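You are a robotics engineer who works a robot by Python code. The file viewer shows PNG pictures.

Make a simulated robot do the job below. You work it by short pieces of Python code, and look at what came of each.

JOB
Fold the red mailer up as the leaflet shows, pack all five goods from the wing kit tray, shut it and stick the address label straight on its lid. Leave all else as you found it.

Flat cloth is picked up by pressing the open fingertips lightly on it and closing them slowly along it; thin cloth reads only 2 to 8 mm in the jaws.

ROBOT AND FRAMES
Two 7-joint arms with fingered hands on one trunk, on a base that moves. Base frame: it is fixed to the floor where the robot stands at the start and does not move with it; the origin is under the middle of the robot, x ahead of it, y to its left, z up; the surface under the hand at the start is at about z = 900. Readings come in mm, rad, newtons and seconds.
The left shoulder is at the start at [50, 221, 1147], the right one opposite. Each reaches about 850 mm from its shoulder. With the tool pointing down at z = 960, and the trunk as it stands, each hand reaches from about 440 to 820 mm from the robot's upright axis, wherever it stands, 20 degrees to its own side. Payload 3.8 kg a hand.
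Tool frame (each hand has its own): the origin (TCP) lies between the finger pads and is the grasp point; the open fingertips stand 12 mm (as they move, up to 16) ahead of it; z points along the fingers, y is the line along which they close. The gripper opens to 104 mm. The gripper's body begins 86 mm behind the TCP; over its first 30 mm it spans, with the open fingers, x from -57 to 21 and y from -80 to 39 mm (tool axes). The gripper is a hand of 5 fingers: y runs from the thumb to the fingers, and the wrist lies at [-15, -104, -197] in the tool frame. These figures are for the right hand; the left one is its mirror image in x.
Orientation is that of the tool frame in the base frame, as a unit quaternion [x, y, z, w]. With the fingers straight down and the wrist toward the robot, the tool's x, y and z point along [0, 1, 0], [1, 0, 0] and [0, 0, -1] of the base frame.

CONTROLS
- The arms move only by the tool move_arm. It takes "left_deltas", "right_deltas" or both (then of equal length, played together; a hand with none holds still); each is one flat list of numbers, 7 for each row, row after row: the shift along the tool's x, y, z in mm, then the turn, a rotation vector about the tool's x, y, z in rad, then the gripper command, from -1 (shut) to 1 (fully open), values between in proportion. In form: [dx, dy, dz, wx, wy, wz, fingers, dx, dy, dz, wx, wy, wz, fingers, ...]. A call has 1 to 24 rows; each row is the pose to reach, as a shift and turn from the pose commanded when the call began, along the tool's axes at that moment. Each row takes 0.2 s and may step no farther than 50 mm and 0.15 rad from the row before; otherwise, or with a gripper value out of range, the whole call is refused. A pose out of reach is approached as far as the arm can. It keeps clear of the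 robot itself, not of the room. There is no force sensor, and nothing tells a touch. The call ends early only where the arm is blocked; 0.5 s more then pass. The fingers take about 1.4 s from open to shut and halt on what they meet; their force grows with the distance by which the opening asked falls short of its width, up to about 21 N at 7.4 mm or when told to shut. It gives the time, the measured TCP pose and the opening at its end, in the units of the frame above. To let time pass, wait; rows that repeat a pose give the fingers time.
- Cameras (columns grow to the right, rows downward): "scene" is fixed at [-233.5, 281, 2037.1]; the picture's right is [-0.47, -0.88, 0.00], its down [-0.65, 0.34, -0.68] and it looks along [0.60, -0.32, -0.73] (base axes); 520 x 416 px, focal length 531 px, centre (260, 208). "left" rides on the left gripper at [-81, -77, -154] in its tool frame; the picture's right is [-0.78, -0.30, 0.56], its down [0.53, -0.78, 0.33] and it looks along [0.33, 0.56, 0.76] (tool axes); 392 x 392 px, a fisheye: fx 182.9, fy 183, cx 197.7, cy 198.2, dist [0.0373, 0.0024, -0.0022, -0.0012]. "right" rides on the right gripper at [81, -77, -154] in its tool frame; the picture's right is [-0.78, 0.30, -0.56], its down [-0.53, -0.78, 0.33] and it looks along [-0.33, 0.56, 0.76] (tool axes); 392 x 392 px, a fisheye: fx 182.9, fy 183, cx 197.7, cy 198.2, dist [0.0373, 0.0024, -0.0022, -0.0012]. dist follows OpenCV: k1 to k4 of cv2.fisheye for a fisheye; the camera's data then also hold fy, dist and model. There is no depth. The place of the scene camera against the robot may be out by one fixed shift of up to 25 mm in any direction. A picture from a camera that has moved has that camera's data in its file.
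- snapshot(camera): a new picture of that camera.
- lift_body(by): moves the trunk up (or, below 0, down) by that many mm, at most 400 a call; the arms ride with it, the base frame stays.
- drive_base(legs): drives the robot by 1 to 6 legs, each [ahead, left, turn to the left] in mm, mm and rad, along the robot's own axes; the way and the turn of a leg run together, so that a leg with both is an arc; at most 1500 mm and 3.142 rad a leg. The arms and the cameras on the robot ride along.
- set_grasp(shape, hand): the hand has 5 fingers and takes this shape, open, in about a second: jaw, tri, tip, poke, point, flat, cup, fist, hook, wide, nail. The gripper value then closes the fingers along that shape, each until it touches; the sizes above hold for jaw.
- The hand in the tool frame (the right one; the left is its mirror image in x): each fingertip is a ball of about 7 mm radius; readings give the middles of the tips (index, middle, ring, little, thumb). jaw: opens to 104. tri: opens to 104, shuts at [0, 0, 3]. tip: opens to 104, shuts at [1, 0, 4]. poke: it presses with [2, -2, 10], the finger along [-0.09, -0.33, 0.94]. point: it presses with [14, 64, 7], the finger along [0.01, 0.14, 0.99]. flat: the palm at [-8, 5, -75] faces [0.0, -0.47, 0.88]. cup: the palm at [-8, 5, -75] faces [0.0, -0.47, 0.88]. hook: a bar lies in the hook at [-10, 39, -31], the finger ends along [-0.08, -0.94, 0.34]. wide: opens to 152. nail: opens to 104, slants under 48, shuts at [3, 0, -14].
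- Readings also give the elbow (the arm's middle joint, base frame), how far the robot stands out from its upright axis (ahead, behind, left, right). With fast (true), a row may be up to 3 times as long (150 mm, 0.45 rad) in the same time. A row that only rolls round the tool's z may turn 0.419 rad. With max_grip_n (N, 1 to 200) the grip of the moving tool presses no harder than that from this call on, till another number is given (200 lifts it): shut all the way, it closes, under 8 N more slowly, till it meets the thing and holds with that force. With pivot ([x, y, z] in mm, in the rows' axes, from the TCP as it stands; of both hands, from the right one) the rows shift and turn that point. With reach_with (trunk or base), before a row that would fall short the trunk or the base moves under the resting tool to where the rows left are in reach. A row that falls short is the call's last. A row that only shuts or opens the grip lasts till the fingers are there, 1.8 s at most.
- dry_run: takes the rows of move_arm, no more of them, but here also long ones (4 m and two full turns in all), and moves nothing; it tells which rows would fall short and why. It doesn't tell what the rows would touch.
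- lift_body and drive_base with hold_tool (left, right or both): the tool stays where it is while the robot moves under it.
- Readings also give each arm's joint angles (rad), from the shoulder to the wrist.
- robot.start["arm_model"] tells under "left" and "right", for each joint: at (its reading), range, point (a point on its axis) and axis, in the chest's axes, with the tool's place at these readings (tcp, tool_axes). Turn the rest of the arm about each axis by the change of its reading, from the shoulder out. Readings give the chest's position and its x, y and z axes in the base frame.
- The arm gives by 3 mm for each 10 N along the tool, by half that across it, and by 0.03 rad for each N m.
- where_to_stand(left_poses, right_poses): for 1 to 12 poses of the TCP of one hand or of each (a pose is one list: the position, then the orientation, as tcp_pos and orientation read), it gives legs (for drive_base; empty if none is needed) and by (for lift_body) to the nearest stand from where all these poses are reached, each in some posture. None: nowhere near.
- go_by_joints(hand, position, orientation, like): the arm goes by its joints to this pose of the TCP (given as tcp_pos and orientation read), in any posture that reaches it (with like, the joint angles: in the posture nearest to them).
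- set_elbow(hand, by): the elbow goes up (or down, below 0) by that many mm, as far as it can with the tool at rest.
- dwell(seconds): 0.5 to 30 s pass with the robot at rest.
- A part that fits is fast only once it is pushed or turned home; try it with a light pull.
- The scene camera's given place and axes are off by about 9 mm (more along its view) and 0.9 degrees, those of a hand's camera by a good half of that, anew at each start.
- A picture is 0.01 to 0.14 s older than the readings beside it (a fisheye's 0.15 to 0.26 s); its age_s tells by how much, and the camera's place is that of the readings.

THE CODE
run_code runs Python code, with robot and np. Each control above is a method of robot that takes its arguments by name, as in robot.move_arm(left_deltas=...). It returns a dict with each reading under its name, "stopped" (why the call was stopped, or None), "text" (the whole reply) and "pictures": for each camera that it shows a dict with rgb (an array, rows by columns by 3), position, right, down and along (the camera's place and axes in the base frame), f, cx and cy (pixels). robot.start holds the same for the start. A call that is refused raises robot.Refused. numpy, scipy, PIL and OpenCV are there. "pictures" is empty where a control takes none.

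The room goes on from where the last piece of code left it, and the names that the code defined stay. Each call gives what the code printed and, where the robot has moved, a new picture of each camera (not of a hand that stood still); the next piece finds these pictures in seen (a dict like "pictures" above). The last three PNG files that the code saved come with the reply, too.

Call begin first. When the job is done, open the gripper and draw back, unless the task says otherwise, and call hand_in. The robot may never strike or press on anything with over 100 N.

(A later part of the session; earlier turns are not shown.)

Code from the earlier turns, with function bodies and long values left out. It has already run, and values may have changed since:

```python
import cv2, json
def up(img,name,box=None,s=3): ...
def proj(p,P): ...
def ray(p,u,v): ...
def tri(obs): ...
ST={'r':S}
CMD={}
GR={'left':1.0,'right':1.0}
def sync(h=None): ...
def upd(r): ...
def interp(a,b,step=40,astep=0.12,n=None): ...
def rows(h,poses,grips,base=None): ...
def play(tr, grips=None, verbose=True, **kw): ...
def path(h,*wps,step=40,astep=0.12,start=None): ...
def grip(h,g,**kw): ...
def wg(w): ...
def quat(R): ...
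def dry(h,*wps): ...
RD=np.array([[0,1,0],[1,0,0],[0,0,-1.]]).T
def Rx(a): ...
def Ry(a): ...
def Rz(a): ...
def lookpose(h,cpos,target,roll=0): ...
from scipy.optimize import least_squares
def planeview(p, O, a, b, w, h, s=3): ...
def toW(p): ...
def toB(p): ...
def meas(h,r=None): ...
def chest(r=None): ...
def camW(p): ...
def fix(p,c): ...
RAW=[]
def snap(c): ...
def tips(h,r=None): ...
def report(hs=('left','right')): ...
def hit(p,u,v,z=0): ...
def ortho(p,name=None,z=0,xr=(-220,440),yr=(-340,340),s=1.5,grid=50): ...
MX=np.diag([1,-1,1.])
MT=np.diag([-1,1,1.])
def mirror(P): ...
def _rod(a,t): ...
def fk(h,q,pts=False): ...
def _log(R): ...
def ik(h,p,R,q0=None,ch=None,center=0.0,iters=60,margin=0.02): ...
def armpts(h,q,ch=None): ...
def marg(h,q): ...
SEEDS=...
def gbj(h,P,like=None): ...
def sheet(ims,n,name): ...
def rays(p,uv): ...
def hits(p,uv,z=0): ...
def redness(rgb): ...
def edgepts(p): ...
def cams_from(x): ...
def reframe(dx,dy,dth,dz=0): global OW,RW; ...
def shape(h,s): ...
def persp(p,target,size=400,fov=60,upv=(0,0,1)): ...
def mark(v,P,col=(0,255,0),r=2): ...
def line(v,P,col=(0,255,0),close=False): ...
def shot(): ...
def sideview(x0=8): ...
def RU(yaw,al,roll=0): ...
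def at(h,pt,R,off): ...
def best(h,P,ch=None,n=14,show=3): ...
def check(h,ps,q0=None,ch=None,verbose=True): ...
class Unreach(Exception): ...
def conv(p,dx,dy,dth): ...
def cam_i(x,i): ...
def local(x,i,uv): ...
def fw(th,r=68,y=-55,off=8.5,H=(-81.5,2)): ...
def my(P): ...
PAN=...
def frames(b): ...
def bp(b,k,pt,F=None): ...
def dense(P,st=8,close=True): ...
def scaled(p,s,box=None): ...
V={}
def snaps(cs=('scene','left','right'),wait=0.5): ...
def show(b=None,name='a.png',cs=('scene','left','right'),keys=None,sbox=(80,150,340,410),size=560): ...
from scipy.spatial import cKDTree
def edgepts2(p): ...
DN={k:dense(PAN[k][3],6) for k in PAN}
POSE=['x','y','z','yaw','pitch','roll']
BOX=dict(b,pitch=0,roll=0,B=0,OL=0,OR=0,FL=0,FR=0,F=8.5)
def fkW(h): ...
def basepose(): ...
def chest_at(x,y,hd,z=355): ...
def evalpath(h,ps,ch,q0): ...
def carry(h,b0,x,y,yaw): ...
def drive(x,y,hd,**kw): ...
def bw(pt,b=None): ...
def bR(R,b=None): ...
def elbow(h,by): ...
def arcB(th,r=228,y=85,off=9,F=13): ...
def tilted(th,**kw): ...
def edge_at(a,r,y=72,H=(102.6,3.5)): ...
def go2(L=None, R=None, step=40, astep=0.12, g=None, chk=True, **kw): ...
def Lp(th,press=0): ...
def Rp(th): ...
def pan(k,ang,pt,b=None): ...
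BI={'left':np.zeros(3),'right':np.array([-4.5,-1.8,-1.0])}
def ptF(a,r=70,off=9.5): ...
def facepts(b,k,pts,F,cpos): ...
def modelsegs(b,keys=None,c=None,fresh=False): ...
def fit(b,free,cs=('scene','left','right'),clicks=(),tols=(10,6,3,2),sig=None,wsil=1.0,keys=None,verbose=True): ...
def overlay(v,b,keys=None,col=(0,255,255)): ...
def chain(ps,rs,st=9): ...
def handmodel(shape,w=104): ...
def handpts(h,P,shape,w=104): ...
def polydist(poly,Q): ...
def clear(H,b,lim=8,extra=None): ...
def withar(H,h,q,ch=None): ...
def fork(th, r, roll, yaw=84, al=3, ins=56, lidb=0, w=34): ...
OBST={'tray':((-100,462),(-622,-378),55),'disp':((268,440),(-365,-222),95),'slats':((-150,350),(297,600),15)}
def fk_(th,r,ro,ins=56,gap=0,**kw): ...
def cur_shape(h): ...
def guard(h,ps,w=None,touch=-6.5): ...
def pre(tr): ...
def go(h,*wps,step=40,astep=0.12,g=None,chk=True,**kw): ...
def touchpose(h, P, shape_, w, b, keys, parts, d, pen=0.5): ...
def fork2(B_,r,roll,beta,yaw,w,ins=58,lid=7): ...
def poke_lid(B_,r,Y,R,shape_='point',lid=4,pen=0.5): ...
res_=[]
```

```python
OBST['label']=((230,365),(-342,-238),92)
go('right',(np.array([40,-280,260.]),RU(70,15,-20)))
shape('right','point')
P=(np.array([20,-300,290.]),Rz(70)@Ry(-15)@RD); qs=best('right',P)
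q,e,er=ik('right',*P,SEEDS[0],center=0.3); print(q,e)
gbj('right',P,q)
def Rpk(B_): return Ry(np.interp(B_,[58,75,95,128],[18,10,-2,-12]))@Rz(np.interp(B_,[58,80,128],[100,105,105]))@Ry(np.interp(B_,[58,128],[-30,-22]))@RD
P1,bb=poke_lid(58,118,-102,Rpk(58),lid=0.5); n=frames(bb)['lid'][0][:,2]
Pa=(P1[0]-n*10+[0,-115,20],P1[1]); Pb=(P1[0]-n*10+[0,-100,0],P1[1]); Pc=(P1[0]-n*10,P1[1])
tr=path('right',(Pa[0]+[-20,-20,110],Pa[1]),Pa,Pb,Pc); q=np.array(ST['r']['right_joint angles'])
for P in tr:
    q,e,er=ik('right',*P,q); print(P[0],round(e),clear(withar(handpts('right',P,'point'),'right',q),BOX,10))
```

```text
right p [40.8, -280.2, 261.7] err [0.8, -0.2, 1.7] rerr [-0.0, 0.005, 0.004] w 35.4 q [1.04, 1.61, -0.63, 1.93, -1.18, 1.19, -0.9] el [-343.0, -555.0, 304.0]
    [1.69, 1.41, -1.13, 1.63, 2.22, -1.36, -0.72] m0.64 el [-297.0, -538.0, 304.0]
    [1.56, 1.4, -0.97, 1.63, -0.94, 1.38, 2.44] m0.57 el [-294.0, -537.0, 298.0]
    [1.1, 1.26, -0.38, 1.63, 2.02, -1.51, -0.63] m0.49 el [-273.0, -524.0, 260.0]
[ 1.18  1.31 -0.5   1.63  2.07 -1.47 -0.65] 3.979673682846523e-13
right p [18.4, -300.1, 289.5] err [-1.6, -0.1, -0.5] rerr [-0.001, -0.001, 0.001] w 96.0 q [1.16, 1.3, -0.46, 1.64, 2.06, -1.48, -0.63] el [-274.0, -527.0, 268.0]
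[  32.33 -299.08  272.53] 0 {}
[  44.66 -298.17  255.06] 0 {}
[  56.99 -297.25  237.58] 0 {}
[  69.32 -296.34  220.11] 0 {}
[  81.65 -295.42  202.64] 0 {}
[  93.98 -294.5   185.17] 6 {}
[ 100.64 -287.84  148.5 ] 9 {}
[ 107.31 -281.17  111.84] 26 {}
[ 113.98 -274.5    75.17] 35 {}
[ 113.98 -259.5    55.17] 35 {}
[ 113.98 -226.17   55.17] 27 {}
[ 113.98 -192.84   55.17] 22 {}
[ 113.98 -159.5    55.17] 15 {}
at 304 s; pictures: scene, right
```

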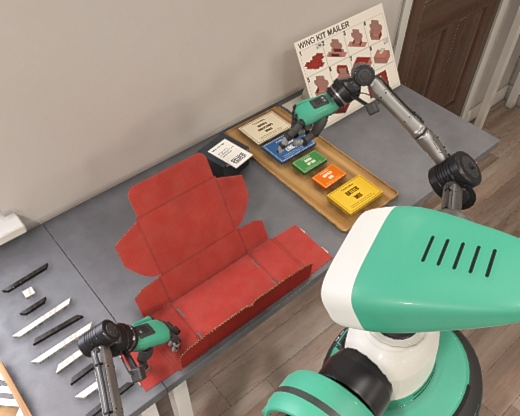

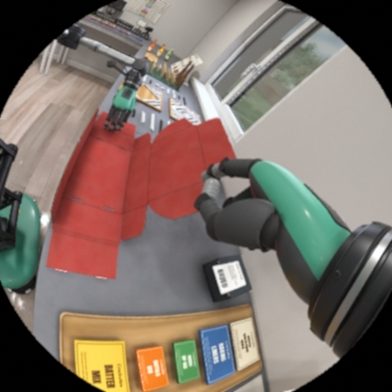

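```python
for bp_ in [(-475,-110,15),(-470,-90,14),(-465,-70,13),(-460,-100,10)]:
    ch=chest_at(*bp_,293)
    mR=evalpath('right',[Pa,Pb,Pc]+[poke_lid(B_,116,-100,Rpk(B_))[0] for B_ in (75,95,112,130)],ch,ST['r']['right_joint angles'])
    mL=[evalpath('left',[(bw((-32,235,12)),Rz(yw)@RD)],ch,ST['r']['left_joint angles']) for yw in (-88,-70)]
    print(bp_,round(mR,2),np.round(mL,2))
for yw in (-70,-60):
    print(clear(handpts('left',(bw((-30,236,12.5)),Rz(yw)@RD),'jaw',60),dict(BOX,B=130,lid=6),12))
```

```text
(-475, -110, 15) 0.11 [0.54 0.7 ]
(-470, -90, 14) 0.06 [0.57 0.74]
(-465, -70, 13) 0.02 [0.6 0.7]
(-460, -100, 10) 0.07 [0.59 0.7 ]
{'index-OL': -1.3, 'index-SL': 1.3, 'index-IL': 7.7, 'index-table': 2.2, 'middle-OL': -2.3, 'middle-SL': -2.3, 'middle-IL': 2.1, 'middle-table': 1.2, 'ring-OL': 2.5, 'ring-SL': 1.7, 'ring-IL': 2.3, 'ring-table': 5.2, 'thumb-IL': -0.3, 'thumb-table': 3.2, 'thumb-slats': 22.0}
{'index-OL': -1.3, 'index-SL': 0.2, 'index-IL': 6.1, 'index-table': 2.2, 'middle-OL': -1.3, 'middle-SL': -2.3, 'middle-IL': -1.0, 'middle-table': 1.2, 'ring-OL': 6.8, 'ring-SL': 2.3, 'ring-IL': 1.7, 'ring-table': 5.2, 'thumb-IL': -0.3, 'thumb-table': 3.2}
at 304 s; pictures: none, as the robot has not moved
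```

```python
Ls=[fix(p,'left') for p in RAW if p['name']=='left']
print(len(Ls),[np.round(p['position']) for p in Ls[-5:]])
a1,a2=Ls[-3],Ls[-1]
sheet([scaled(a1,4,(272,40,392,280))['rgb'],scaled(a2,4,(250,0,370,240))['rgb']],2,'a.png')
print(ST['r']['stands out'])
```

```text
46 [array([-166.,   41.,  167.]), array([-166.,   40.,  167.]), array([-167.,   41.,  168.]), array([-172.,  297.,  169.]), array([-172.,  298.,  169.])]
[540.0, 385.0, 525.0, 564.0]
at 304 s; pictures: a.png
```

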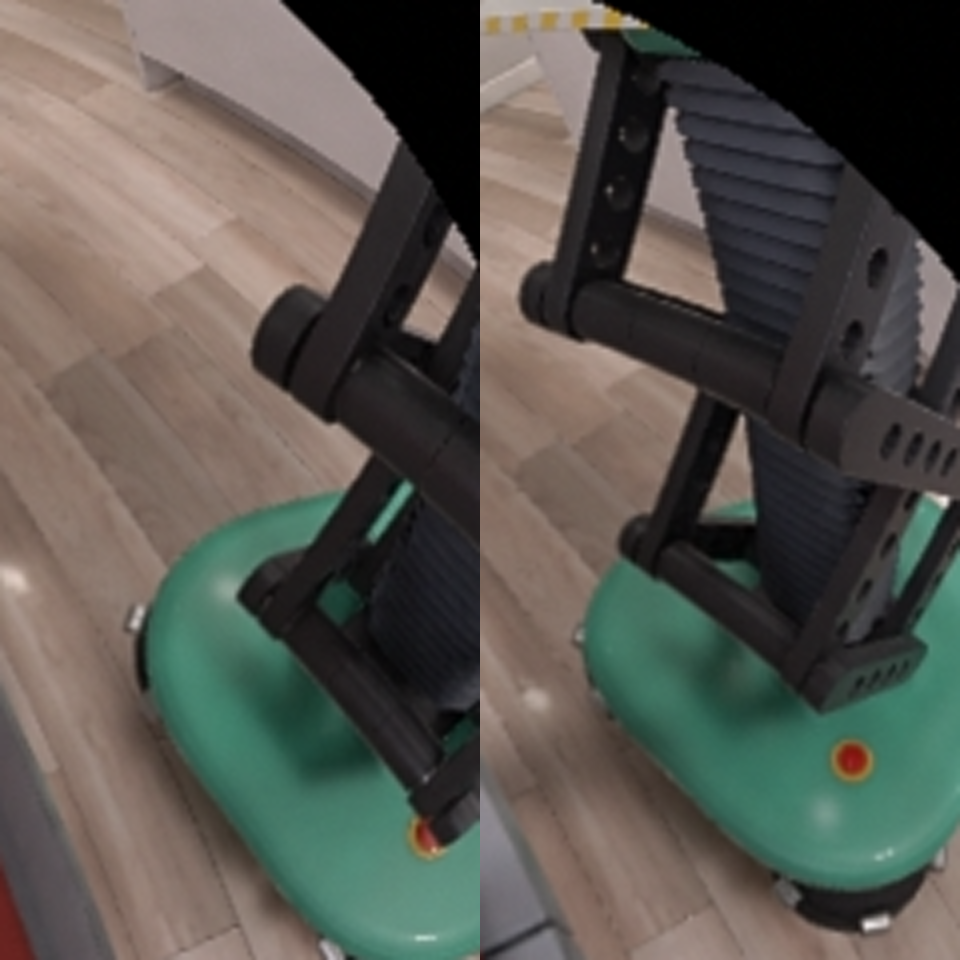

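```python
print(tri([(a1,272+280/4,40+335/4),(a2,250+(537-480)/4,295/4)]))
print(tri([(a1,272+425/4,40+833/4),(a2,250+(852-480)/4,760/4)]))
print(tri([(a1,272+135/4,40+618/4),(a2,250+(580-480)/4,635/4)]), hit(a2,250+(700-480)/4,795/4,-750), basepose())
```

```text
(array([-348.38, -157.41, -134.43]), [1.033741638645302, 0.6947168503034985])
(array([-451.27,   88.29, -648.88]), [0.2519245787911147, 0.24999980559907747])
(array([-291.5 , -307.99, -754.18]), [0.6483898015427095, 0.5534008820013546]) [-298.37   -6.51 -750.  ] (np.float64(-500.33456079576155), np.float64(-59.388234879052504), np.float64(11.12128659041632))
at 304 s; pictures: none, as the robot has not moved
```

```python
go('left',CMD['left'][0]+[0,0,25],CMD['left'][0]+[-10,10,130],step=25)
drive(-447,-100,14)
PH=(bw((-30,234,12.5)),bR(Rz(-78)@RD))
go('left',(PH[0]+[0,0,120],PH[1])); go('left',PH[0]+[0,0,14]); go('left',PH[0]+[0,0,-4],step=6)
snaps(); b=fit(BOX,POSE+['F','B','lid']); print(tips('left'))
tr=path('right',(Pa[0]+[-20,-20,110],Pa[1]),Pa,Pb,Pc); check('right',tr)
```

```text
left p [-100.2, 231.7, 136.5] err [-2.0, -3.2, -1.5] rerr [-0.01, -0.005, -0.001] w 58.5 q [1.17, 1.0, -0.81, 1.7, 1.94, -1.62, -1.05] el [-391.0, 423.0, 225.0]
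base [-447.5 -104.6   13.9]
left p [-84.0, 228.3, 132.7] err [0.8, -1.5, 0.2] rerr [0.0, 0.0, 0.001] w 58.5 q [1.1, 1.15, -0.77, 1.81, 1.96, -1.54, -0.98] el [-396.0, 401.0, 234.0]
left p [-83.7, 229.5, 23.8] err [1.0, -0.3, -2.7] rerr [0.0, 0.002, -0.001] w 58.5 q [0.89, 1.15, -0.83, 1.79, 1.87, -1.35, -1.14] el [-411.0, 396.0, 207.0]
left p [-83.2, 228.4, 14.2] err [1.5, -1.4, 5.7] rerr [-0.0, -0.006, -0.001] w 58.5 q [0.87, 1.14, -0.84, 1.78, 1.86, -1.33, -1.16] el [-415.0, 394.0, 202.0]
{'x': -57.3, 'y': -4.0, 'z': 3.4, 'yaw': -0.8, 'pitch': -0.8, 'roll': -0.2, 'F': 85.7, 'B': 60.3, 'lid': -0.9} {'scene': (389, 1340), 'left': (504, 632), 'right': (392, 401)}
[[-81.75 191.19  10.41]
 [-64.94 194.81  10.57]
 [-49.21 196.17  14.24]
 [-34.81 198.39  26.09]
 [-90.19 265.4   11.17]]
  check right True margin,joint,row (0.21, 6, 5) q end [0.98, 0.68, -0.68, 1.02, 2.16, -1.55, -1.19]
at 312 s; pictures: scene, right, left
```

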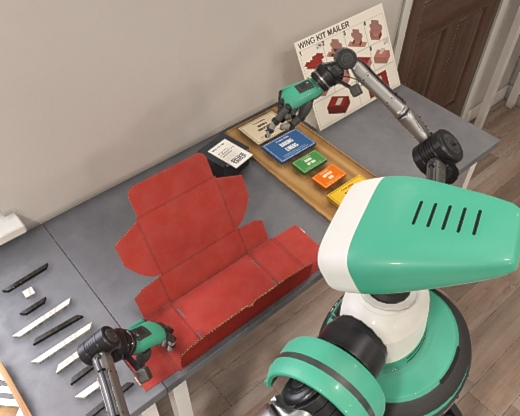

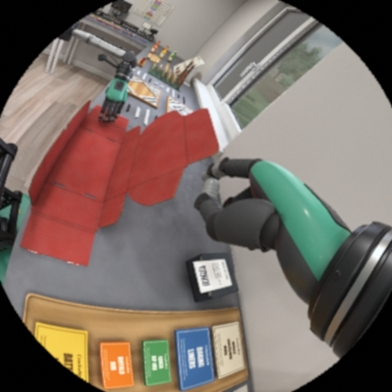

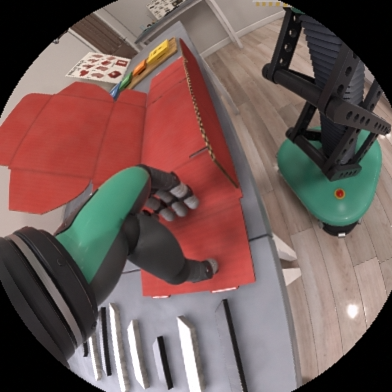

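```python
go('right',(Pa[0]+[-20,-20,110],Pa[1]),Pa,Pb,step=30); go('right',Pc,step=15)
def lidpush(Bs,rs):
    return [poke_lid(B_,r,-100,Rpk(B_),lid=(4 if B_>64 else 1))[0] for B_,r in zip(Bs,rs)]
go('right',*lidpush((60,70,80,92,104),(118,117,116,114,111)),step=8,astep=0.05)
snaps(); b=fit(dict(BOX,B=103,lid=5),POSE+['F','B','lid','WR']); show(b,sbox=(60,120,340,400)); report()
```

```text
right p [113.0, -259.4, 54.7] err [-1.0, 0.1, -0.5] rerr [-0.005, 0.001, 0.001] w 96.0 q [0.97, 0.78, -0.61, 0.89, 2.18, -1.74, -1.3] el [-133.0, -457.0, 171.0]
right p [109.5, -160.3, 57.5] err [-4.4, -0.8, 2.3] rerr [-0.004, 0.004, 0.004] w 96.0 q [0.96, 0.68, -0.66, 1.05, 2.15, -1.55, -1.17] el [-125.0, -428.0, 155.0]
right p [30.6, -157.9, 89.9] err [-2.1, -1.0, 2.1] rerr [-0.002, -0.0, -0.003] w 0.1 q [0.72, 1.0, -0.55, 1.76, 2.08, -1.28, -1.21] el [-184.0, -511.0, 170.0]
{'x': -61.9, 'y': -4.0, 'z': 4.6, 'yaw': -1.7, 'pitch': -0.3, 'roll': -0.4, 'F': 87.3, 'B': 101.5, 'lid': 3.3, 'WR': 3.2} {'scene': (349, 1546), 'left': (502, 661), 'right': (491, 530)}
left p [-85.3, 227.0, 14.1] err [-0.5, -2.8, 5.6] rerr [-0.004, -0.006, -0.003] w 60.5 q [0.89, 1.15, -0.86, 1.78, 1.87, -1.32, -1.17] el [-416.0, 392.0, 208.0]
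right p [30.4, -156.8, 87.9] err [-2.3, 0.0, 0.1] rerr [-0.0, 0.001, -0.0] w 96.1 q [0.72, 1.0, -0.55, 1.76, 2.08, -1.28, -1.21] el [-184.0, -511.0, 170.0]
at 321 s; pictures: scene, right, a.png
```

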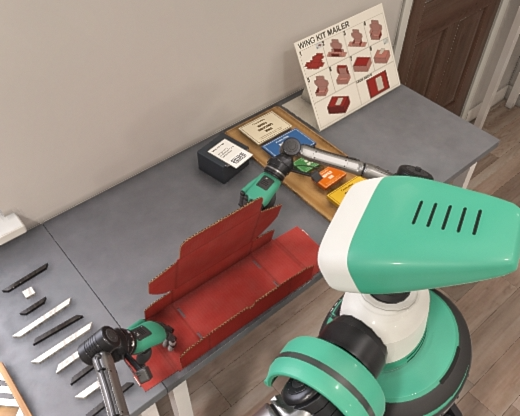

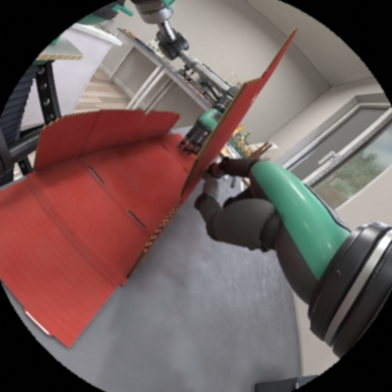

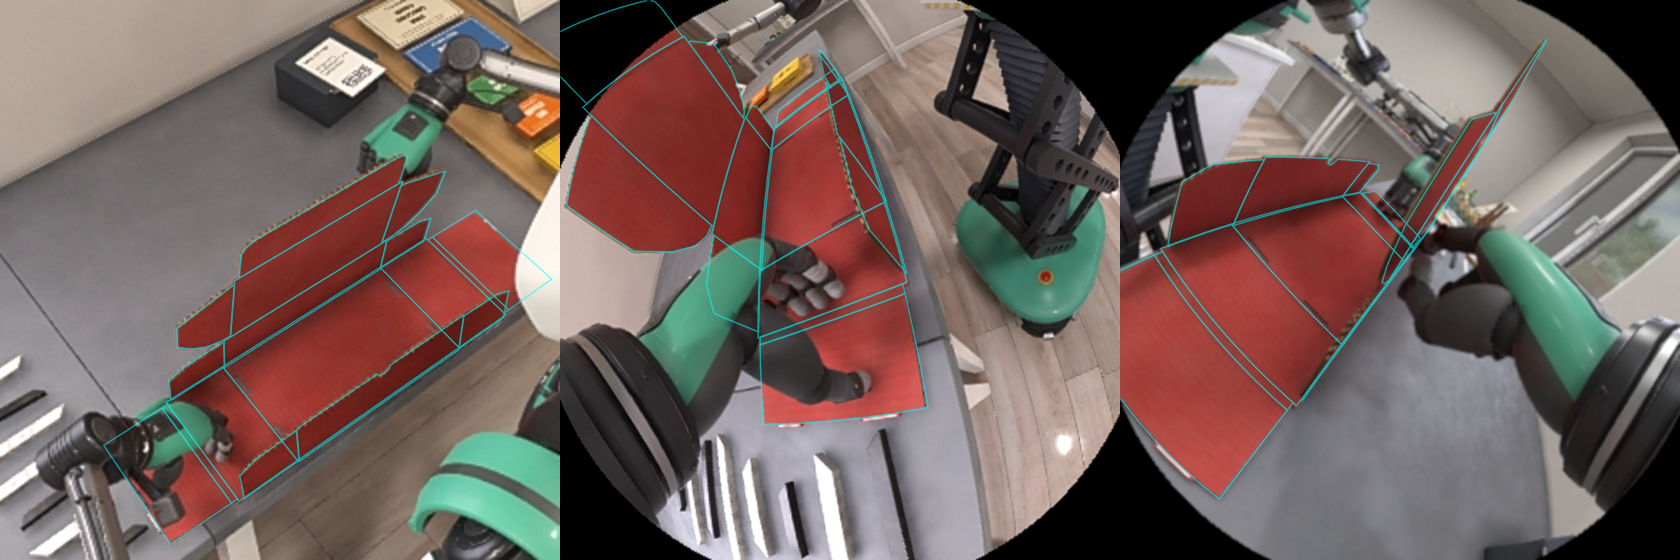

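```python
BOX.update(x=-61.5,y=-4,yaw=-1.6); OFF=np.array([2.,0,0])
go('right',*lidpush((110,117,124,129),(109,107,105,104)),step=6,astep=0.05)
snaps(); b=fit(dict(BOX,B=128,lid=4),POSE+['F','B','lid','WR']); show(b,sbox=(60,120,340,400)); report()
BOX.update(x=b['x'],y=b['y'],yaw=b['yaw'])
go('right',*lidpush((120,110,98,86,76),(106,108,110,112,114)),step=8,astep=0.05)
snaps(wait=2); b=fit(dict(BOX,B=88,lid=1),POSE+['F','B','lid','WR']); show(b,'b.png',sbox=(60,120,340,400))
```

```text
right p [-12.6, -156.1, 72.2] err [-2.1, 1.3, 1.8] rerr [0.004, 0.005, 0.0] w 0.1 q [0.53, 1.17, -0.49, 2.04, 2.02, -1.08, -1.23] el [-219.0, -547.0, 188.0]
{'x': -62.1, 'y': -5.3, 'z': 4.4, 'yaw': -1.7, 'pitch': -0.7, 'roll': 0.2, 'F': 87.4, 'B': 127.3, 'lid': 4.9, 'WR': 2.6} {'scene': (260, 1404), 'left': (471, 604), 'right': (498, 546)}
left p [-84.5, 227.7, 14.9] err [0.2, -2.1, 6.4] rerr [-0.002, -0.006, -0.003] w 60.6 q [0.89, 1.15, -0.86, 1.78, 1.87, -1.32, -1.17] el [-412.0, 400.0, 209.0]
right p [-12.6, -156.1, 72.5] err [-2.1, 1.3, 2.1] rerr [0.004, 0.005, 0.0] w 0.1 q [0.53, 1.17, -0.49, 2.04, 2.02, -1.08, -1.23] el [-216.0, -548.0, 187.0]
right p [69.6, -159.3, 77.1] err [-2.3, 0.0, -1.0] rerr [-0.001, 0.004, 0.001] w 95.7 q [0.86, 0.83, -0.61, 1.39, 2.15, -1.47, -1.17] el [-150.0, -469.0, 154.0]
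{'x': -61.6, 'y': -4.8, 'z': 3.8, 'yaw': -1.6, 'pitch': -0.3, 'roll': -0.3, 'F': 87.1, 'B': 87.2, 'lid': 2.3, 'WR': 3.2} {'scene': (349, 1518), 'left': (459, 564), 'right': (489, 520)}
at 329 s; pictures: scene, right, a.png, b.png
```

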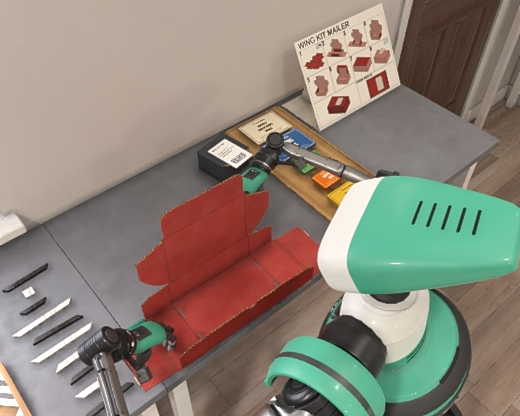

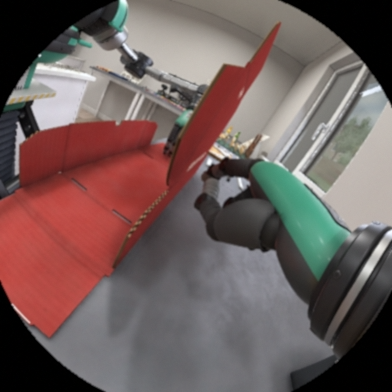

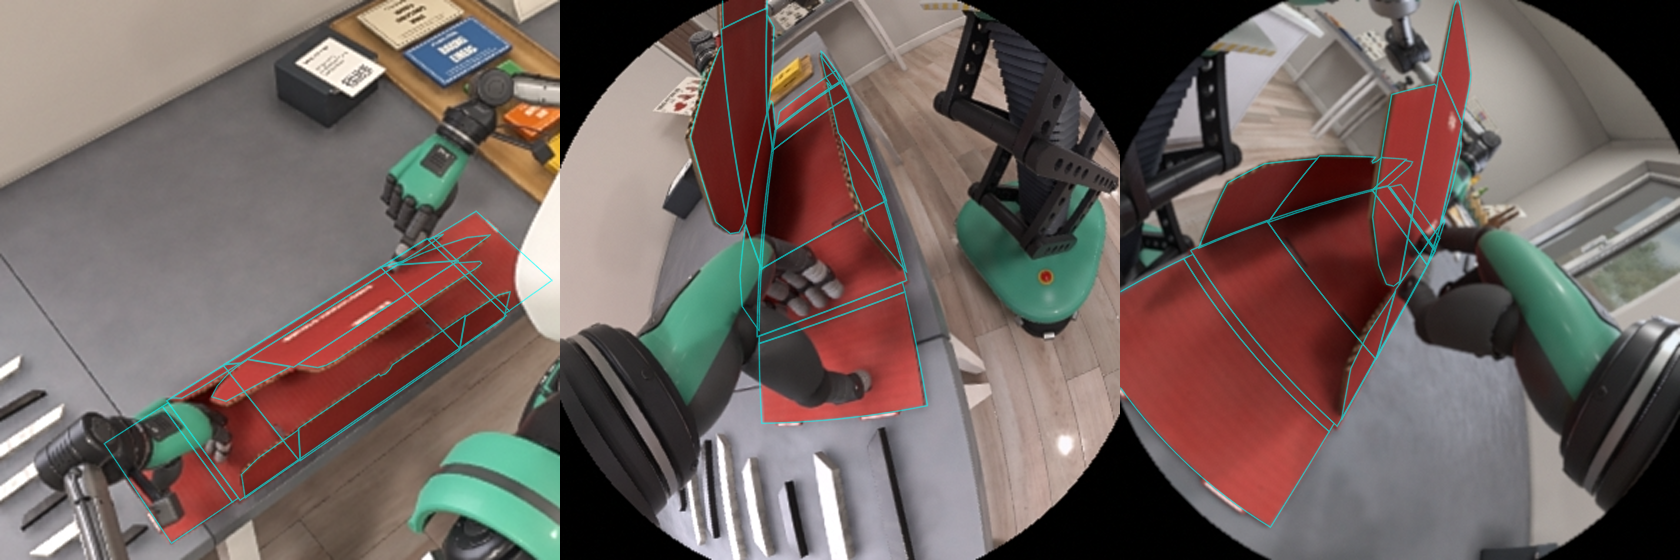

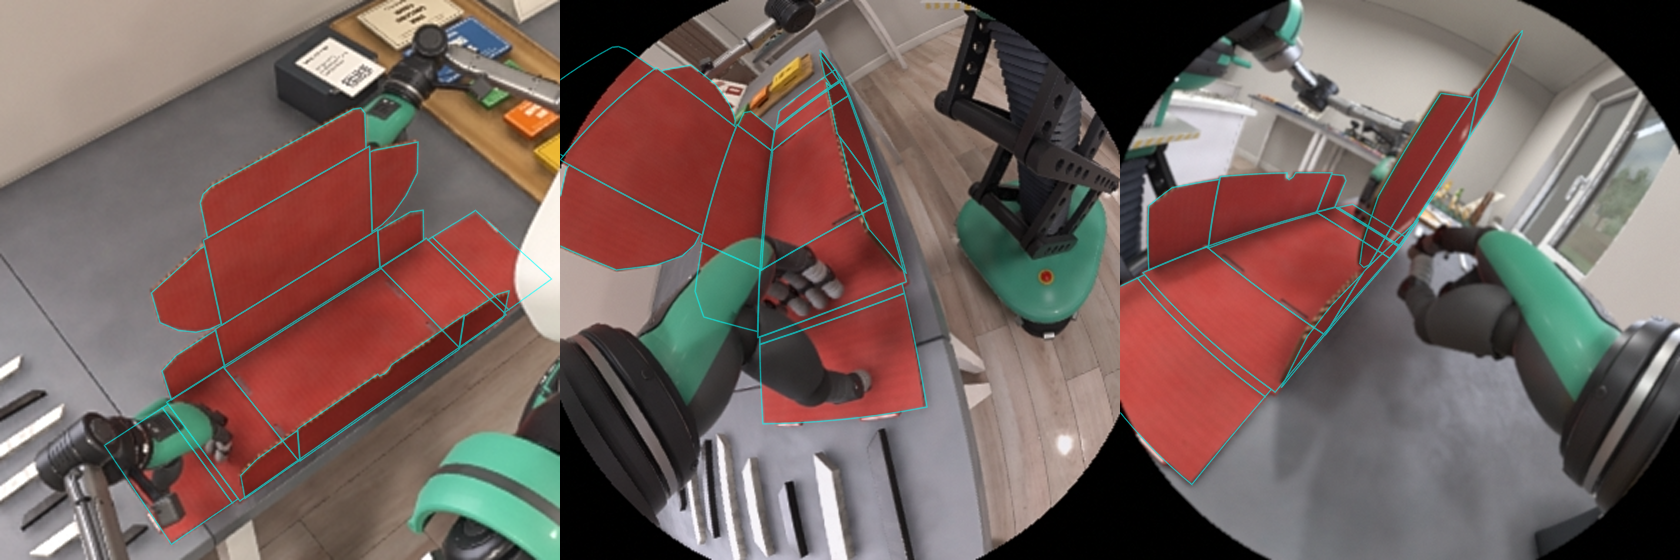

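```python
BOX.update(x=-61.6,y=-4.7,yaw=-1.6,z=2.2,F=87,B=87.2,lid=2,WR=2)
def earpt(k,a,r=63,hz=48,b=None,off=9):
    sx=1 if k[0]=='B' else -1; sy=1 if k[1]=='L' else -1
    return pan(k,a,(sx*(81.5+hz),sy*(123.5+r),-off),b)
def minclear(h,P,shape_,bb,skip=(),w=0,q=None):
    H=handpts(h,P,shape_,w)
    if q is not None: H=withar(H,h,q)
    c=clear(H,bb,25); c={k:v for k,v in c.items() if k not in skip}
    return (min(c.items(),key=lambda t:t[1]) if c else ('-',25))
def search_ear(k,h='right',angs=(0,30,60,90,112,132),shapes=('point',),hz=50,yaws=(30,50,70,90,105),pits=(0,-20,-40,-55),b=None):
    out=[]; b=b or BOX
    for s_ in shapes:
      for yaw in yaws:
        for pit in pits:
            R=Rz(yaw)@Ry(pit)@RD
            if h=='left': R=MX@R@MT
            row=[]
            for a in angs:
                bb=dict(b,**{k:a}); P=at(h,earpt(k,a,hz=hz,b=b),R,s_); c=minclear(h,P,s_,bb,skip=('index-'+k,))
                di=(polydist(PAN[k][3],(handpts(h,P,s_)['index'][:-1,:3]-frames(bb)[k][1])@frames(bb)[k][0])-8).min()
                row.append(min(c[1],di+6))
            out.append((s_,yaw,pit,np.round(row)))
    return out
for k in ('BR','FR'):
    print(k)
    for o in search_ear(k):
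        if (o[3]>3).sum()>=4: print(o)
```

```text
BR
('point', 30, 0, array([4., 5., 6., 7., 7., 7.]))
('point', 30, -20, array([ 0.,  3.,  6.,  9., 10., 12.]))
('point', 50, 0, array([5., 6., 6., 7., 7., 7.]))
('point', 50, -20, array([ 2.,  5.,  8., 10., 11., 12.]))
('point', 50, -40, array([-11.,  -4.,  10.,  14.,  15.,  13.]))
('point', 70, 0, array([5., 6., 6., 7., 7., 0.]))
('point', 70, -20, array([ 4.,  7., 10., 11., 11.,  8.]))
('point', 90, -20, array([  6.,   9.,  11.,   8.,  -7., -10.]))
FR
('point', 30, 0, array([ 5.,  6.,  6.,  7.,  3., -9.]))
('point', 30, -20, array([ 9., 11., 11.,  9.,  4., -8.]))
('point', 30, -40, array([13., 15., 14., 11.,  4., -7.]))
('point', 30, -55, array([ 15.,  17.,  12.,   8.,   4., -10.]))
('point', 50, 0, array([5., 6., 6., 7., 7., 3.]))
('point', 50, -20, array([ 8., 10., 11., 10.,  9.,  4.]))
('point', 50, -40, array([10., 14., 15., 14., 11.,  4.]))
('point', 50, -55, array([12., 11.,  7.,  4.,  4.,  3.]))
('point', 70, 0, array([4., 5., 6., 7., 7., 7.]))
('point', 70, -20, array([ 6.,  9., 11., 11., 11.,  9.]))
('point', 70, -40, array([ 7., 12., 14., 11., 14., 11.]))
('point', 90, 0, array([4., 5., 6., 6., 7., 7.]))
('point', 90, -20, array([ 4.,  7., 10., 11., 11., 11.]))
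('point', 105, 0, array([4., 4., 5., 6., 6., 7.]))
('point', 105, -20, array([ 2.,  5.,  9., 11., 10., 11.]))
at 329 s; pictures: none, as the robot has not moved
```

```python
BI['right']=np.array([-2.,0,0.5])
def earP(k,a,h,r=63,hz=54,off=9):
    if k[0]=='B': R=Rz(np.interp(a,[0,90,132],[84,66,52]))@Ry(-23)@RD
    else: R=Rz(np.interp(a,[0,90,132],[55,72,84]))@Ry(-25)@RD
    if h=='left': R=MX@R@MT
    return at(h,earpt(k,a,r,hz,off=off)-BI[h],bR(R),'point')
def audit(h,ps,bs,shape_='point',w=0,skip=(),lim=3,extra=None):
    q=np.array(ST['r'][h+'_joint angles']); bad=False; worst={}
    for P,bb in zip(ps,bs):
        q,e,er=ik(h,*P,q)
        c=clear(withar(handpts(h,(P[0]+BI[h],P[1]),shape_,w),h,q),bb,12,extra)
        for k_,v in c.items():
            if not any(k_==s or (s.endswith('*') and k_.startswith(s[:-1])) or (s.startswith('*') and k_.endswith(s[1:])) for s in skip): worst[k_]=min(v,worst.get(k_,99))
    print('  audit',h,worst)
    if worst and min(worst.values())<lim: raise Unreach('audit')
k='BR'; E0=earP(k,0,'right',off=24)
W=[(CMD['right'][0]+[10,-110,10],CMD['right'][1]),(E0[0]+[10,-25,20],E0[1]),E0]
tr=path('right',*W,step=20); audit('right',tr,[BOX]*len(tr))
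angs=list(range(0,131,10)); ps=[earP(k,a,'right') for a in angs]; audit('right',ps,[dict(BOX,**{k:a}) for a in angs],skip=('index-'+k,))
go('right',*W,step=25); go('right',*ps,step=8,astep=0.06)
snaps(); b=fit(dict(BOX,BR=128),['x','y','z','yaw','F','B','lid','BR']); show(b,sbox=(60,120,340,400))
go('right',*[earP(k,a,'right') for a in (120,105,90,75,62)],step=9,astep=0.06)
snaps(wait=1); b=fit(dict(b,BR=88),['x','y','z','yaw','F','B','lid','BR']); show(b,'b.png',sbox=(60,120,340,400))
```

```text
audit right {}
  audit right {}
right p [45.4, -253.5, 31.0] err [-3.9, -0.0, 1.2] rerr [-0.004, 0.002, 0.002] w 95.7 q [0.29, 1.37, -0.4, 1.82, 2.33, -0.9, -1.31] el [-248.0, -576.0, 226.0]
Traceback (most recent call last):
  File "code68", line 21, in <module>
    go('right',*W,step=25); go('right',*ps,step=8,astep=0.06)
                            ~~^^^^^^^^^^^^^^^^^^^^^^^^^^^^^^^
  File "code52", line 22, in go
    if chk: (pre(tr) if len(tr[h])>1 else guard(h,tr[h]))
             ~~~^^^^
  File "code52", line 19, in pre
    _pre(tr)
    ~~~~^^^^
  File "code23", line 19, in pre
    if 'every row is in reach' not in t: raise Unreach(t[:600])
                                         ^^^^^^^^^^^^^^^^^^^^^^
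Unreach: right hand would fall short: row 21, 22, 23, 24 (row 21: joint 4 at its end (1 is at the shoulder); short by 6.0 mm and 0.035 rad; the last pose is in reach with the trunk moved by 50.0 mm; with reach_with the robot looks for a place from which the rows are in reach)
right fingertips at the last pose, as now bent (base frame): [[496.0, -88.0, 958.0], [479.0, -176.0, 985.0], [491.0, -187.0, 989.0], [501.0, -194.0, 992.0], [475.0, -122.0, 971.0]]
at 331 s; pictures: scene, right
```

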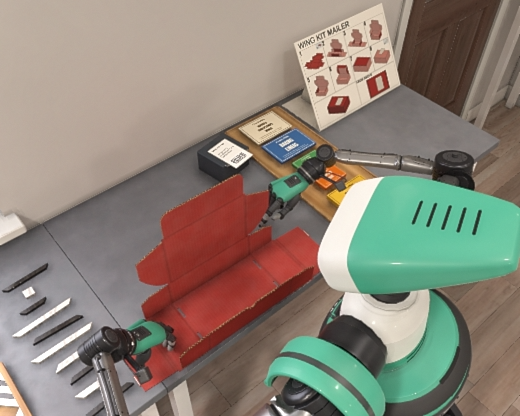

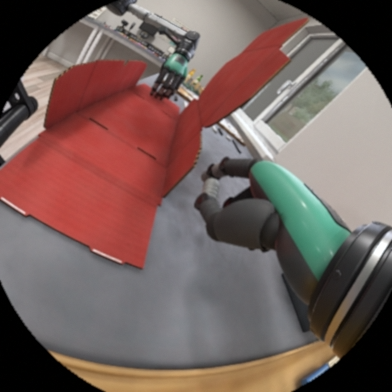

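```python
qR=ST['r']['right_joint angles'];qL=ST['r']['left_joint angles']
for bp_ in [(-530,-5,0,293),(-560,-5,0,293),(-530,-5,0,355),(-560,-5,0,355),(-545,-5,0,330)]:
    ch=chest_at(*bp_)
    print(bp_,[round(evalpath('right',[earP(k,a,'right') for a in (0,30,60,90,110,130)],ch,qR),2) for k in('BR','FR')],round(evalpath('left',[PH],ch,qL),2))
```

```text
(-530, -5, 0, 293) [0.46, 0.22] 0.73
(-560, -5, 0, 293) [0.42, 0.29] 0.74
(-530, -5, 0, 355) [0.46, 0.04] 0.85
(-560, -5, 0, 355) [np.float64(-0.2), 0.02] 0.8
(-545, -5, 0, 330) [0.44, 0.16] 0.8
at 331 s; pictures: none, as the robot has not moved
```

```python
go('right',CMD['right'][0]+[0,-50,40],CMD['right'][0]+[-30,-70,200],step=30)
go('left',CMD['left'][0]+[0,0,25],CMD['left'][0]+[-30,40,170],step=30)
def ride(x,y,hd,n=6):
    # where the hands go while the base drives (shift first, then turn)
    bx,by,bh=basepose(); out={}
    for h in CMD:
        L=[]
        for f,g_ in [(i/n,0) for i in range(1,n+1)]+[(1,i/n) for i in range(1,n+1)]:
            Rm=Rz((hd-bh)*g_); c=np.array([bx+(x-bx)*f,by+(y-by)*f,0]); L.append((Rm@(CMD[h][0]-[bx,by,0])+c,Rm@CMD[h][1]))
        out[h]=L
    return out
def sdrive(x,y,hd):
    for h,L in ride(x,y,hd).items():
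        guard(h,L); c={}
        for P in L: 
            for k_,v in clear(handpts(h,P,cur_shape(h),(GR[h]+1)*52),BOX,20).items(): c[k_]=min(v,c.get(k_,99))
        if c and min(c.values())<12: raise Unreach('ride %s %s'%(h,c))
    drive(x,y,hd)
drive_=[(-535,-104,14),(-535,-5,-1)]
sdrive(-535,-100,6); sdrive(-535,-5,-1)
PH=(bw((-25,225,12.5)),bR(Rz(-80)@RD))
go('left',(PH[0]+[0,0,130],PH[1])); go('left',PH[0]+[0,0,14]); go('left',PH[0]+[0,0,-4],step=6)
snaps(); b=fit(BOX,['x','y','z','yaw','F','B','lid']); print(tips('left'))
```

```text
right p [14.9, -322.6, 231.3] err [-4.4, 0.8, 1.5] rerr [-0.004, 0.0, -0.001] w 95.7 q [0.84, 1.81, -0.64, 1.87, 2.73, -1.15, -1.23] el [-304.0, -594.0, 350.0]
left p [-115.7, 269.3, 179.2] err [-0.9, -0.5, 0.7] rerr [0.002, -0.0, 0.001] w 59.3 q [1.1, 1.25, -0.66, 1.8, 2.07, -1.66, -1.02] el [-427.0, 408.0, 253.0]
base [-534.6 -101.1    6. ]
base [-530.2   -4.    -1. ]
left p [-80.2, 221.4, 143.5] err [0.1, 0.5, 1.0] rerr [-0.002, 0.002, 0.003] w 59.3 q [1.09, 1.14, -0.73, 1.82, 1.88, -1.47, -0.79] el [-359.0, 470.0, 234.0]
left p [-79.4, 219.3, 26.3] err [0.9, -1.7, -0.2] rerr [-0.002, 0.0, 0.003] w 59.3 q [0.85, 1.15, -0.79, 1.81, 1.79, -1.25, -0.95] el [-377.0, 472.0, 203.0]
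left p [-80.4, 217.1, 13.7] err [-0.1, -3.8, 5.2] rerr [-0.0, -0.006, 0.003] w 59.4 q [0.86, 1.15, -0.83, 1.8, 1.79, -1.21, -0.96] el [-377.0, 472.0, 203.0]
{'x': -62.9, 'y': -4.1, 'z': 3.9, 'yaw': -1.8, 'F': 88.1, 'B': 86.7, 'lid': 2.6} {'scene': (399, 1702), 'left': (472, 630), 'right': (330, 358)}
[[-81.06 179.91  10.35]
 [-64.64 182.38  10.34]
 [-47.98 183.09  14.23]
 [-33.51 184.62  26.11]
 [-86.18 255.6   11.  ]]
at 344 s; pictures: scene, right, left
```

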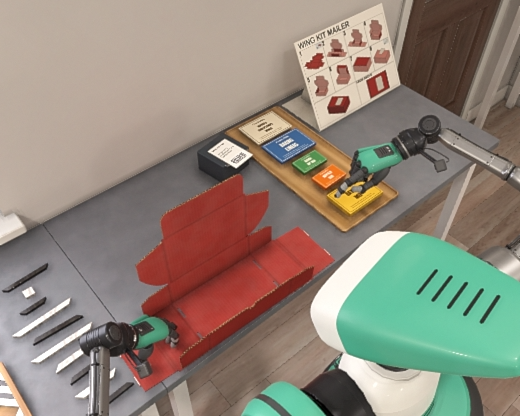

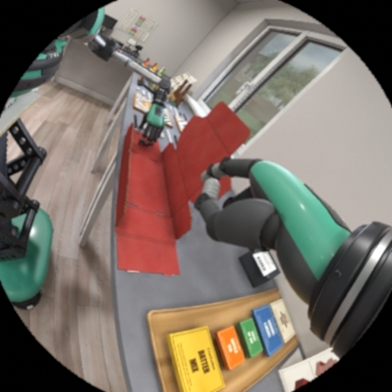

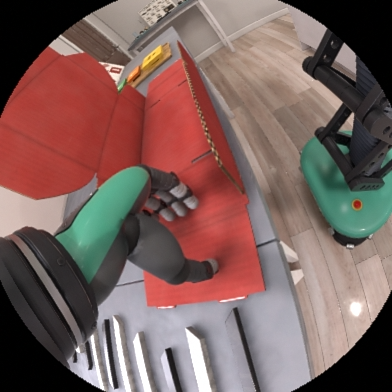

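```python
BOX.update(x=-62.3,y=-4.4,yaw=-1.7); BI['right']=np.zeros(3)
def fixbias(h):
    upd(robot.dwell(seconds=0.5)); e=meas(h)[0]-CMD[h][0]; BI[h]=0.3*BI[h]+0.7*e if np.linalg.norm(e-BI[h])<3 else e; print('  bias',h,BI[h])
def do_ear(k,h,amax=131,pre_=None):
    sy=1 if h=='left' else -1
    E0=earP(k,0,h,off=24)
    W=(pre_ or [])+[(E0[0]+[0,sy*35,30],E0[1]),E0]
    tr=path(h,*W,step=20); audit(h,tr,[BOX]*len(tr))
    go(h,*W,step=30); fixbias(h)
    angs=list(np.linspace(0,amax,14)); ps=[earP(k,a,h) for a in angs]; audit(h,ps,[dict(BOX,**{k:a}) for a in angs],skip=('index-'+k,))
    go(h,*ps,step=8,astep=0.06)
    snaps(); b=fit(dict(BOX,**{k:amax-2}),['x','y','z','yaw','F','B','lid',k]); show(b,sbox=(60,120,340,400))
    BOX.update(x=b['x'],y=b['y'],yaw=b['yaw'])
    go(h,*[earP(k,a,h) for a in (120,105,90,75,62)],step=9,astep=0.06)
    snaps(wait=1); b=fit(dict(b,**{k:88}),['x','y','z','yaw','F','B','lid',k]); show(b,'b.png',sbox=(60,120,340,400)); return b
E0=earP('BR',0,'right',off=24)
b=do_ear('BR','right',pre_=[(E0[0]+[-10,-60,130],E0[1])])
```

```text
audit right {}
right p [47.1, -255.3, 32.2] err [1.0, -2.0, 1.9] rerr [0.003, -0.002, -0.003] w 95.7 q [1.07, 0.67, -0.7, 0.89, 1.97, -1.49, -1.48] el [-291.0, -401.0, 179.0]
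  bias right [ 0.98 -2.05  2.05]
  audit right {}
right p [-61.5, -146.4, 33.2] err [-0.2, -0.6, 1.1] rerr [0.005, -0.004, 0.002] w 0.4 q [0.62, 1.18, -0.77, 2.08, 1.43, -0.52, -0.3] el [-416.0, -492.0, 187.0]
{'x': -66.8, 'y': -4.1, 'z': 5.2, 'yaw': -2.7, 'F': 86.8, 'B': 81.9, 'lid': 2.8, 'BR': 131.3} {'scene': (392, 1595), 'left': (480, 625), 'right': (841, 1106)}
right p [-50.0, -225.3, 33.6] err [0.6, -1.7, 1.6] rerr [0.004, -0.003, 0.002] w 0.4 q [0.62, 1.14, -0.63, 1.73, 2.1, -0.94, -1.14] el [-414.0, -484.0, 181.0]
{'x': -65.3, 'y': -4.8, 'z': 3.3, 'yaw': -2.4, 'F': 86.1, 'B': 81.7, 'lid': 3.1, 'BR': 72.4} {'scene': (389, 1590), 'left': (468, 653), 'right': (539, 587)}
at 359 s; pictures: scene, right, a.png, b.png
```

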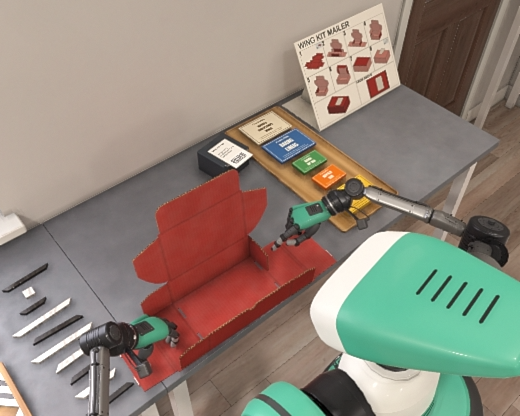

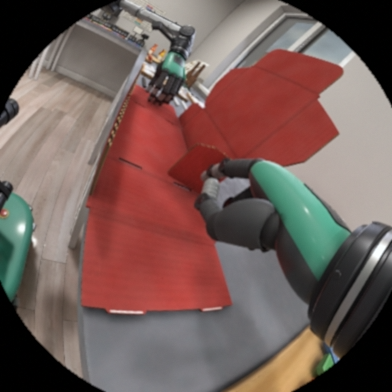

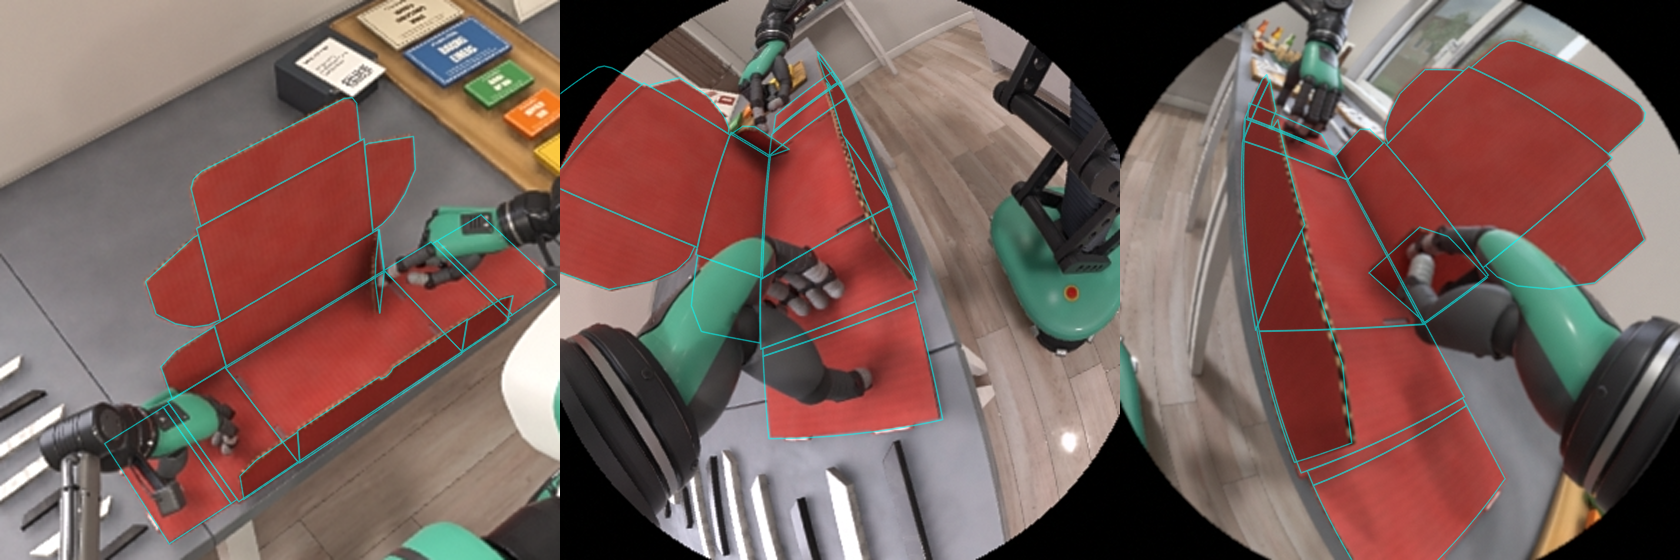

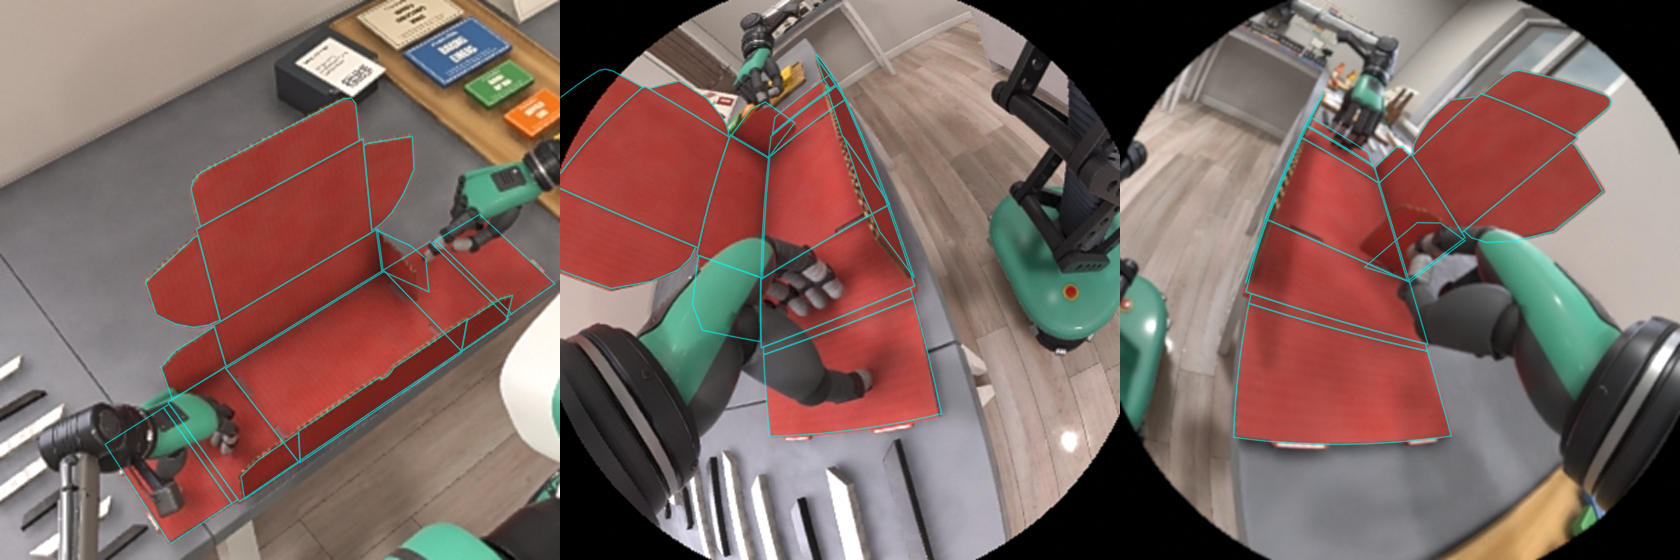

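```python
def flutepts(p):
    f=p['rgb'].astype(np.float32); R_,G_,B_=f[...,0],f[...,1],f[...,2]
    y=(G_-B_)/(R_+20); yb=cv2.GaussianBlur(y,(0,0),0.8); bg=cv2.medianBlur((np.clip(y,-1,1)*100+128).astype(np.uint8),11).astype(np.float32)/100-1.28
    sat=redness(p['rgb'])/(f.max(2)+15); red=((sat>0.36)&(np.abs(y)<0.08)).astype(np.uint8)
    near=cv2.blur(red.astype(np.float32),(9,9))>0.3
    m=(yb-bg>0.035)&(yb>0.04)&near
    v,u=np.nonzero(m); return np.stack([u,v],1).astype(float),(yb-bg)[m]
FREE_E={'F':[2,3,4,5,6,7],'FL':[0,1,2,3],'FR':[0,1,2,3],'BL':[0,1,2,3],'BR':[0,1,2,3]}
def fit2(b,free,keys,cs=('scene','left','right'),tols=(14,8,4,2.5),verbose=True):
    # fit cut edges (yellow flutes) of the given panels
    b=dict(b); E={c:flutepts(V[c])[0] for c in cs}; x0=np.array([b[k] for k in free],float); x=x0.copy()
    def segs_(bb):
        F=frames(bb); A=[];B=[]
        for k in keys:
            P=bp(bb,k,DN[k],F); A.append(P[:-1]);B.append(P[1:])
        return np.vstack(A),np.vstack(B)
    for tol in tols:
        b.update(zip(free,x)); A,B=segs_(b); AS={}
        oth=np.vstack([bp(b,k,dense(PAN[k][3],2)) for k in PAN if k not in keys and k not in('base','B','OL','OR','SL','SR')])
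        for c in cs:
            a,bb=proj(V[c],A),proj(V[c],B)
            if len(E[c])==0: AS[c]=(np.zeros((0,2)),np.zeros(0,int)); continue
            mid=np.vstack([a*(1-t)+bb*t for t in (0.17,0.5,0.83)]); d,i=cKDTree(mid).query(E[c]); d2,_=cKDTree(proj(V[c],oth)).query(E[c]); m=(d<tol)&((d2>2.5)|(d<d2))
            AS[c]=(E[c][m],i[m]%len(a))
        def res(x):
            bb_=dict(b); bb_.update(zip(free,x)); A,B=segs_(bb_); out=[]
            for c in cs:
                e,i=AS[c]; a,q=proj(V[c],A[i]),proj(V[c],B[i]); t=q-a; t/=np.linalg.norm(t,axis=1)[:,None]+1e-9
                r=(e-a)[:,0]*t[:,1]-(e-a)[:,1]*t[:,0]; s=tol/2; out.append(0.5*np.sign(r)*s*np.sqrt(np.log1p((r/s)**2)))
            return np.concatenate(out+[(x-x0)/25])
        x=least_squares(res,x,max_nfev=12).x
    b.update(zip(free,[float(v) for v in x]))
    if verbose: print({k:round(b[k],1) for k in free},{c:len(AS[c][0]) for c in cs})
    return b
def zoom(b,target,fov=(12,40,40),name='a.png',keys=None,cs=('scene','left','right'),size=520,pts=False):
    ims=[]
    for c,f in zip(cs,fov):
        v=persp(V[c],target,size,f)
        if b: overlay(v,b,keys)
        if pts:
            e=flutepts(V[c])[0]
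            if len(e): mark(v,V[c]['position']+rays(V[c],e)*300,(0,255,0),1)
        ims.append(v['rgb'])
    sheet(ims,len(ims),name)
b2=fit2(dict(b,BR=88),['BR'],['BR']); zoom(b2,bw((40,-123,40)),fov=(8,30,50),keys=['BR','base','B'])
```

```text
{'BR': 92.4} {'scene': 27, 'left': 39, 'right': 3}
at 359 s; pictures: a.png
```

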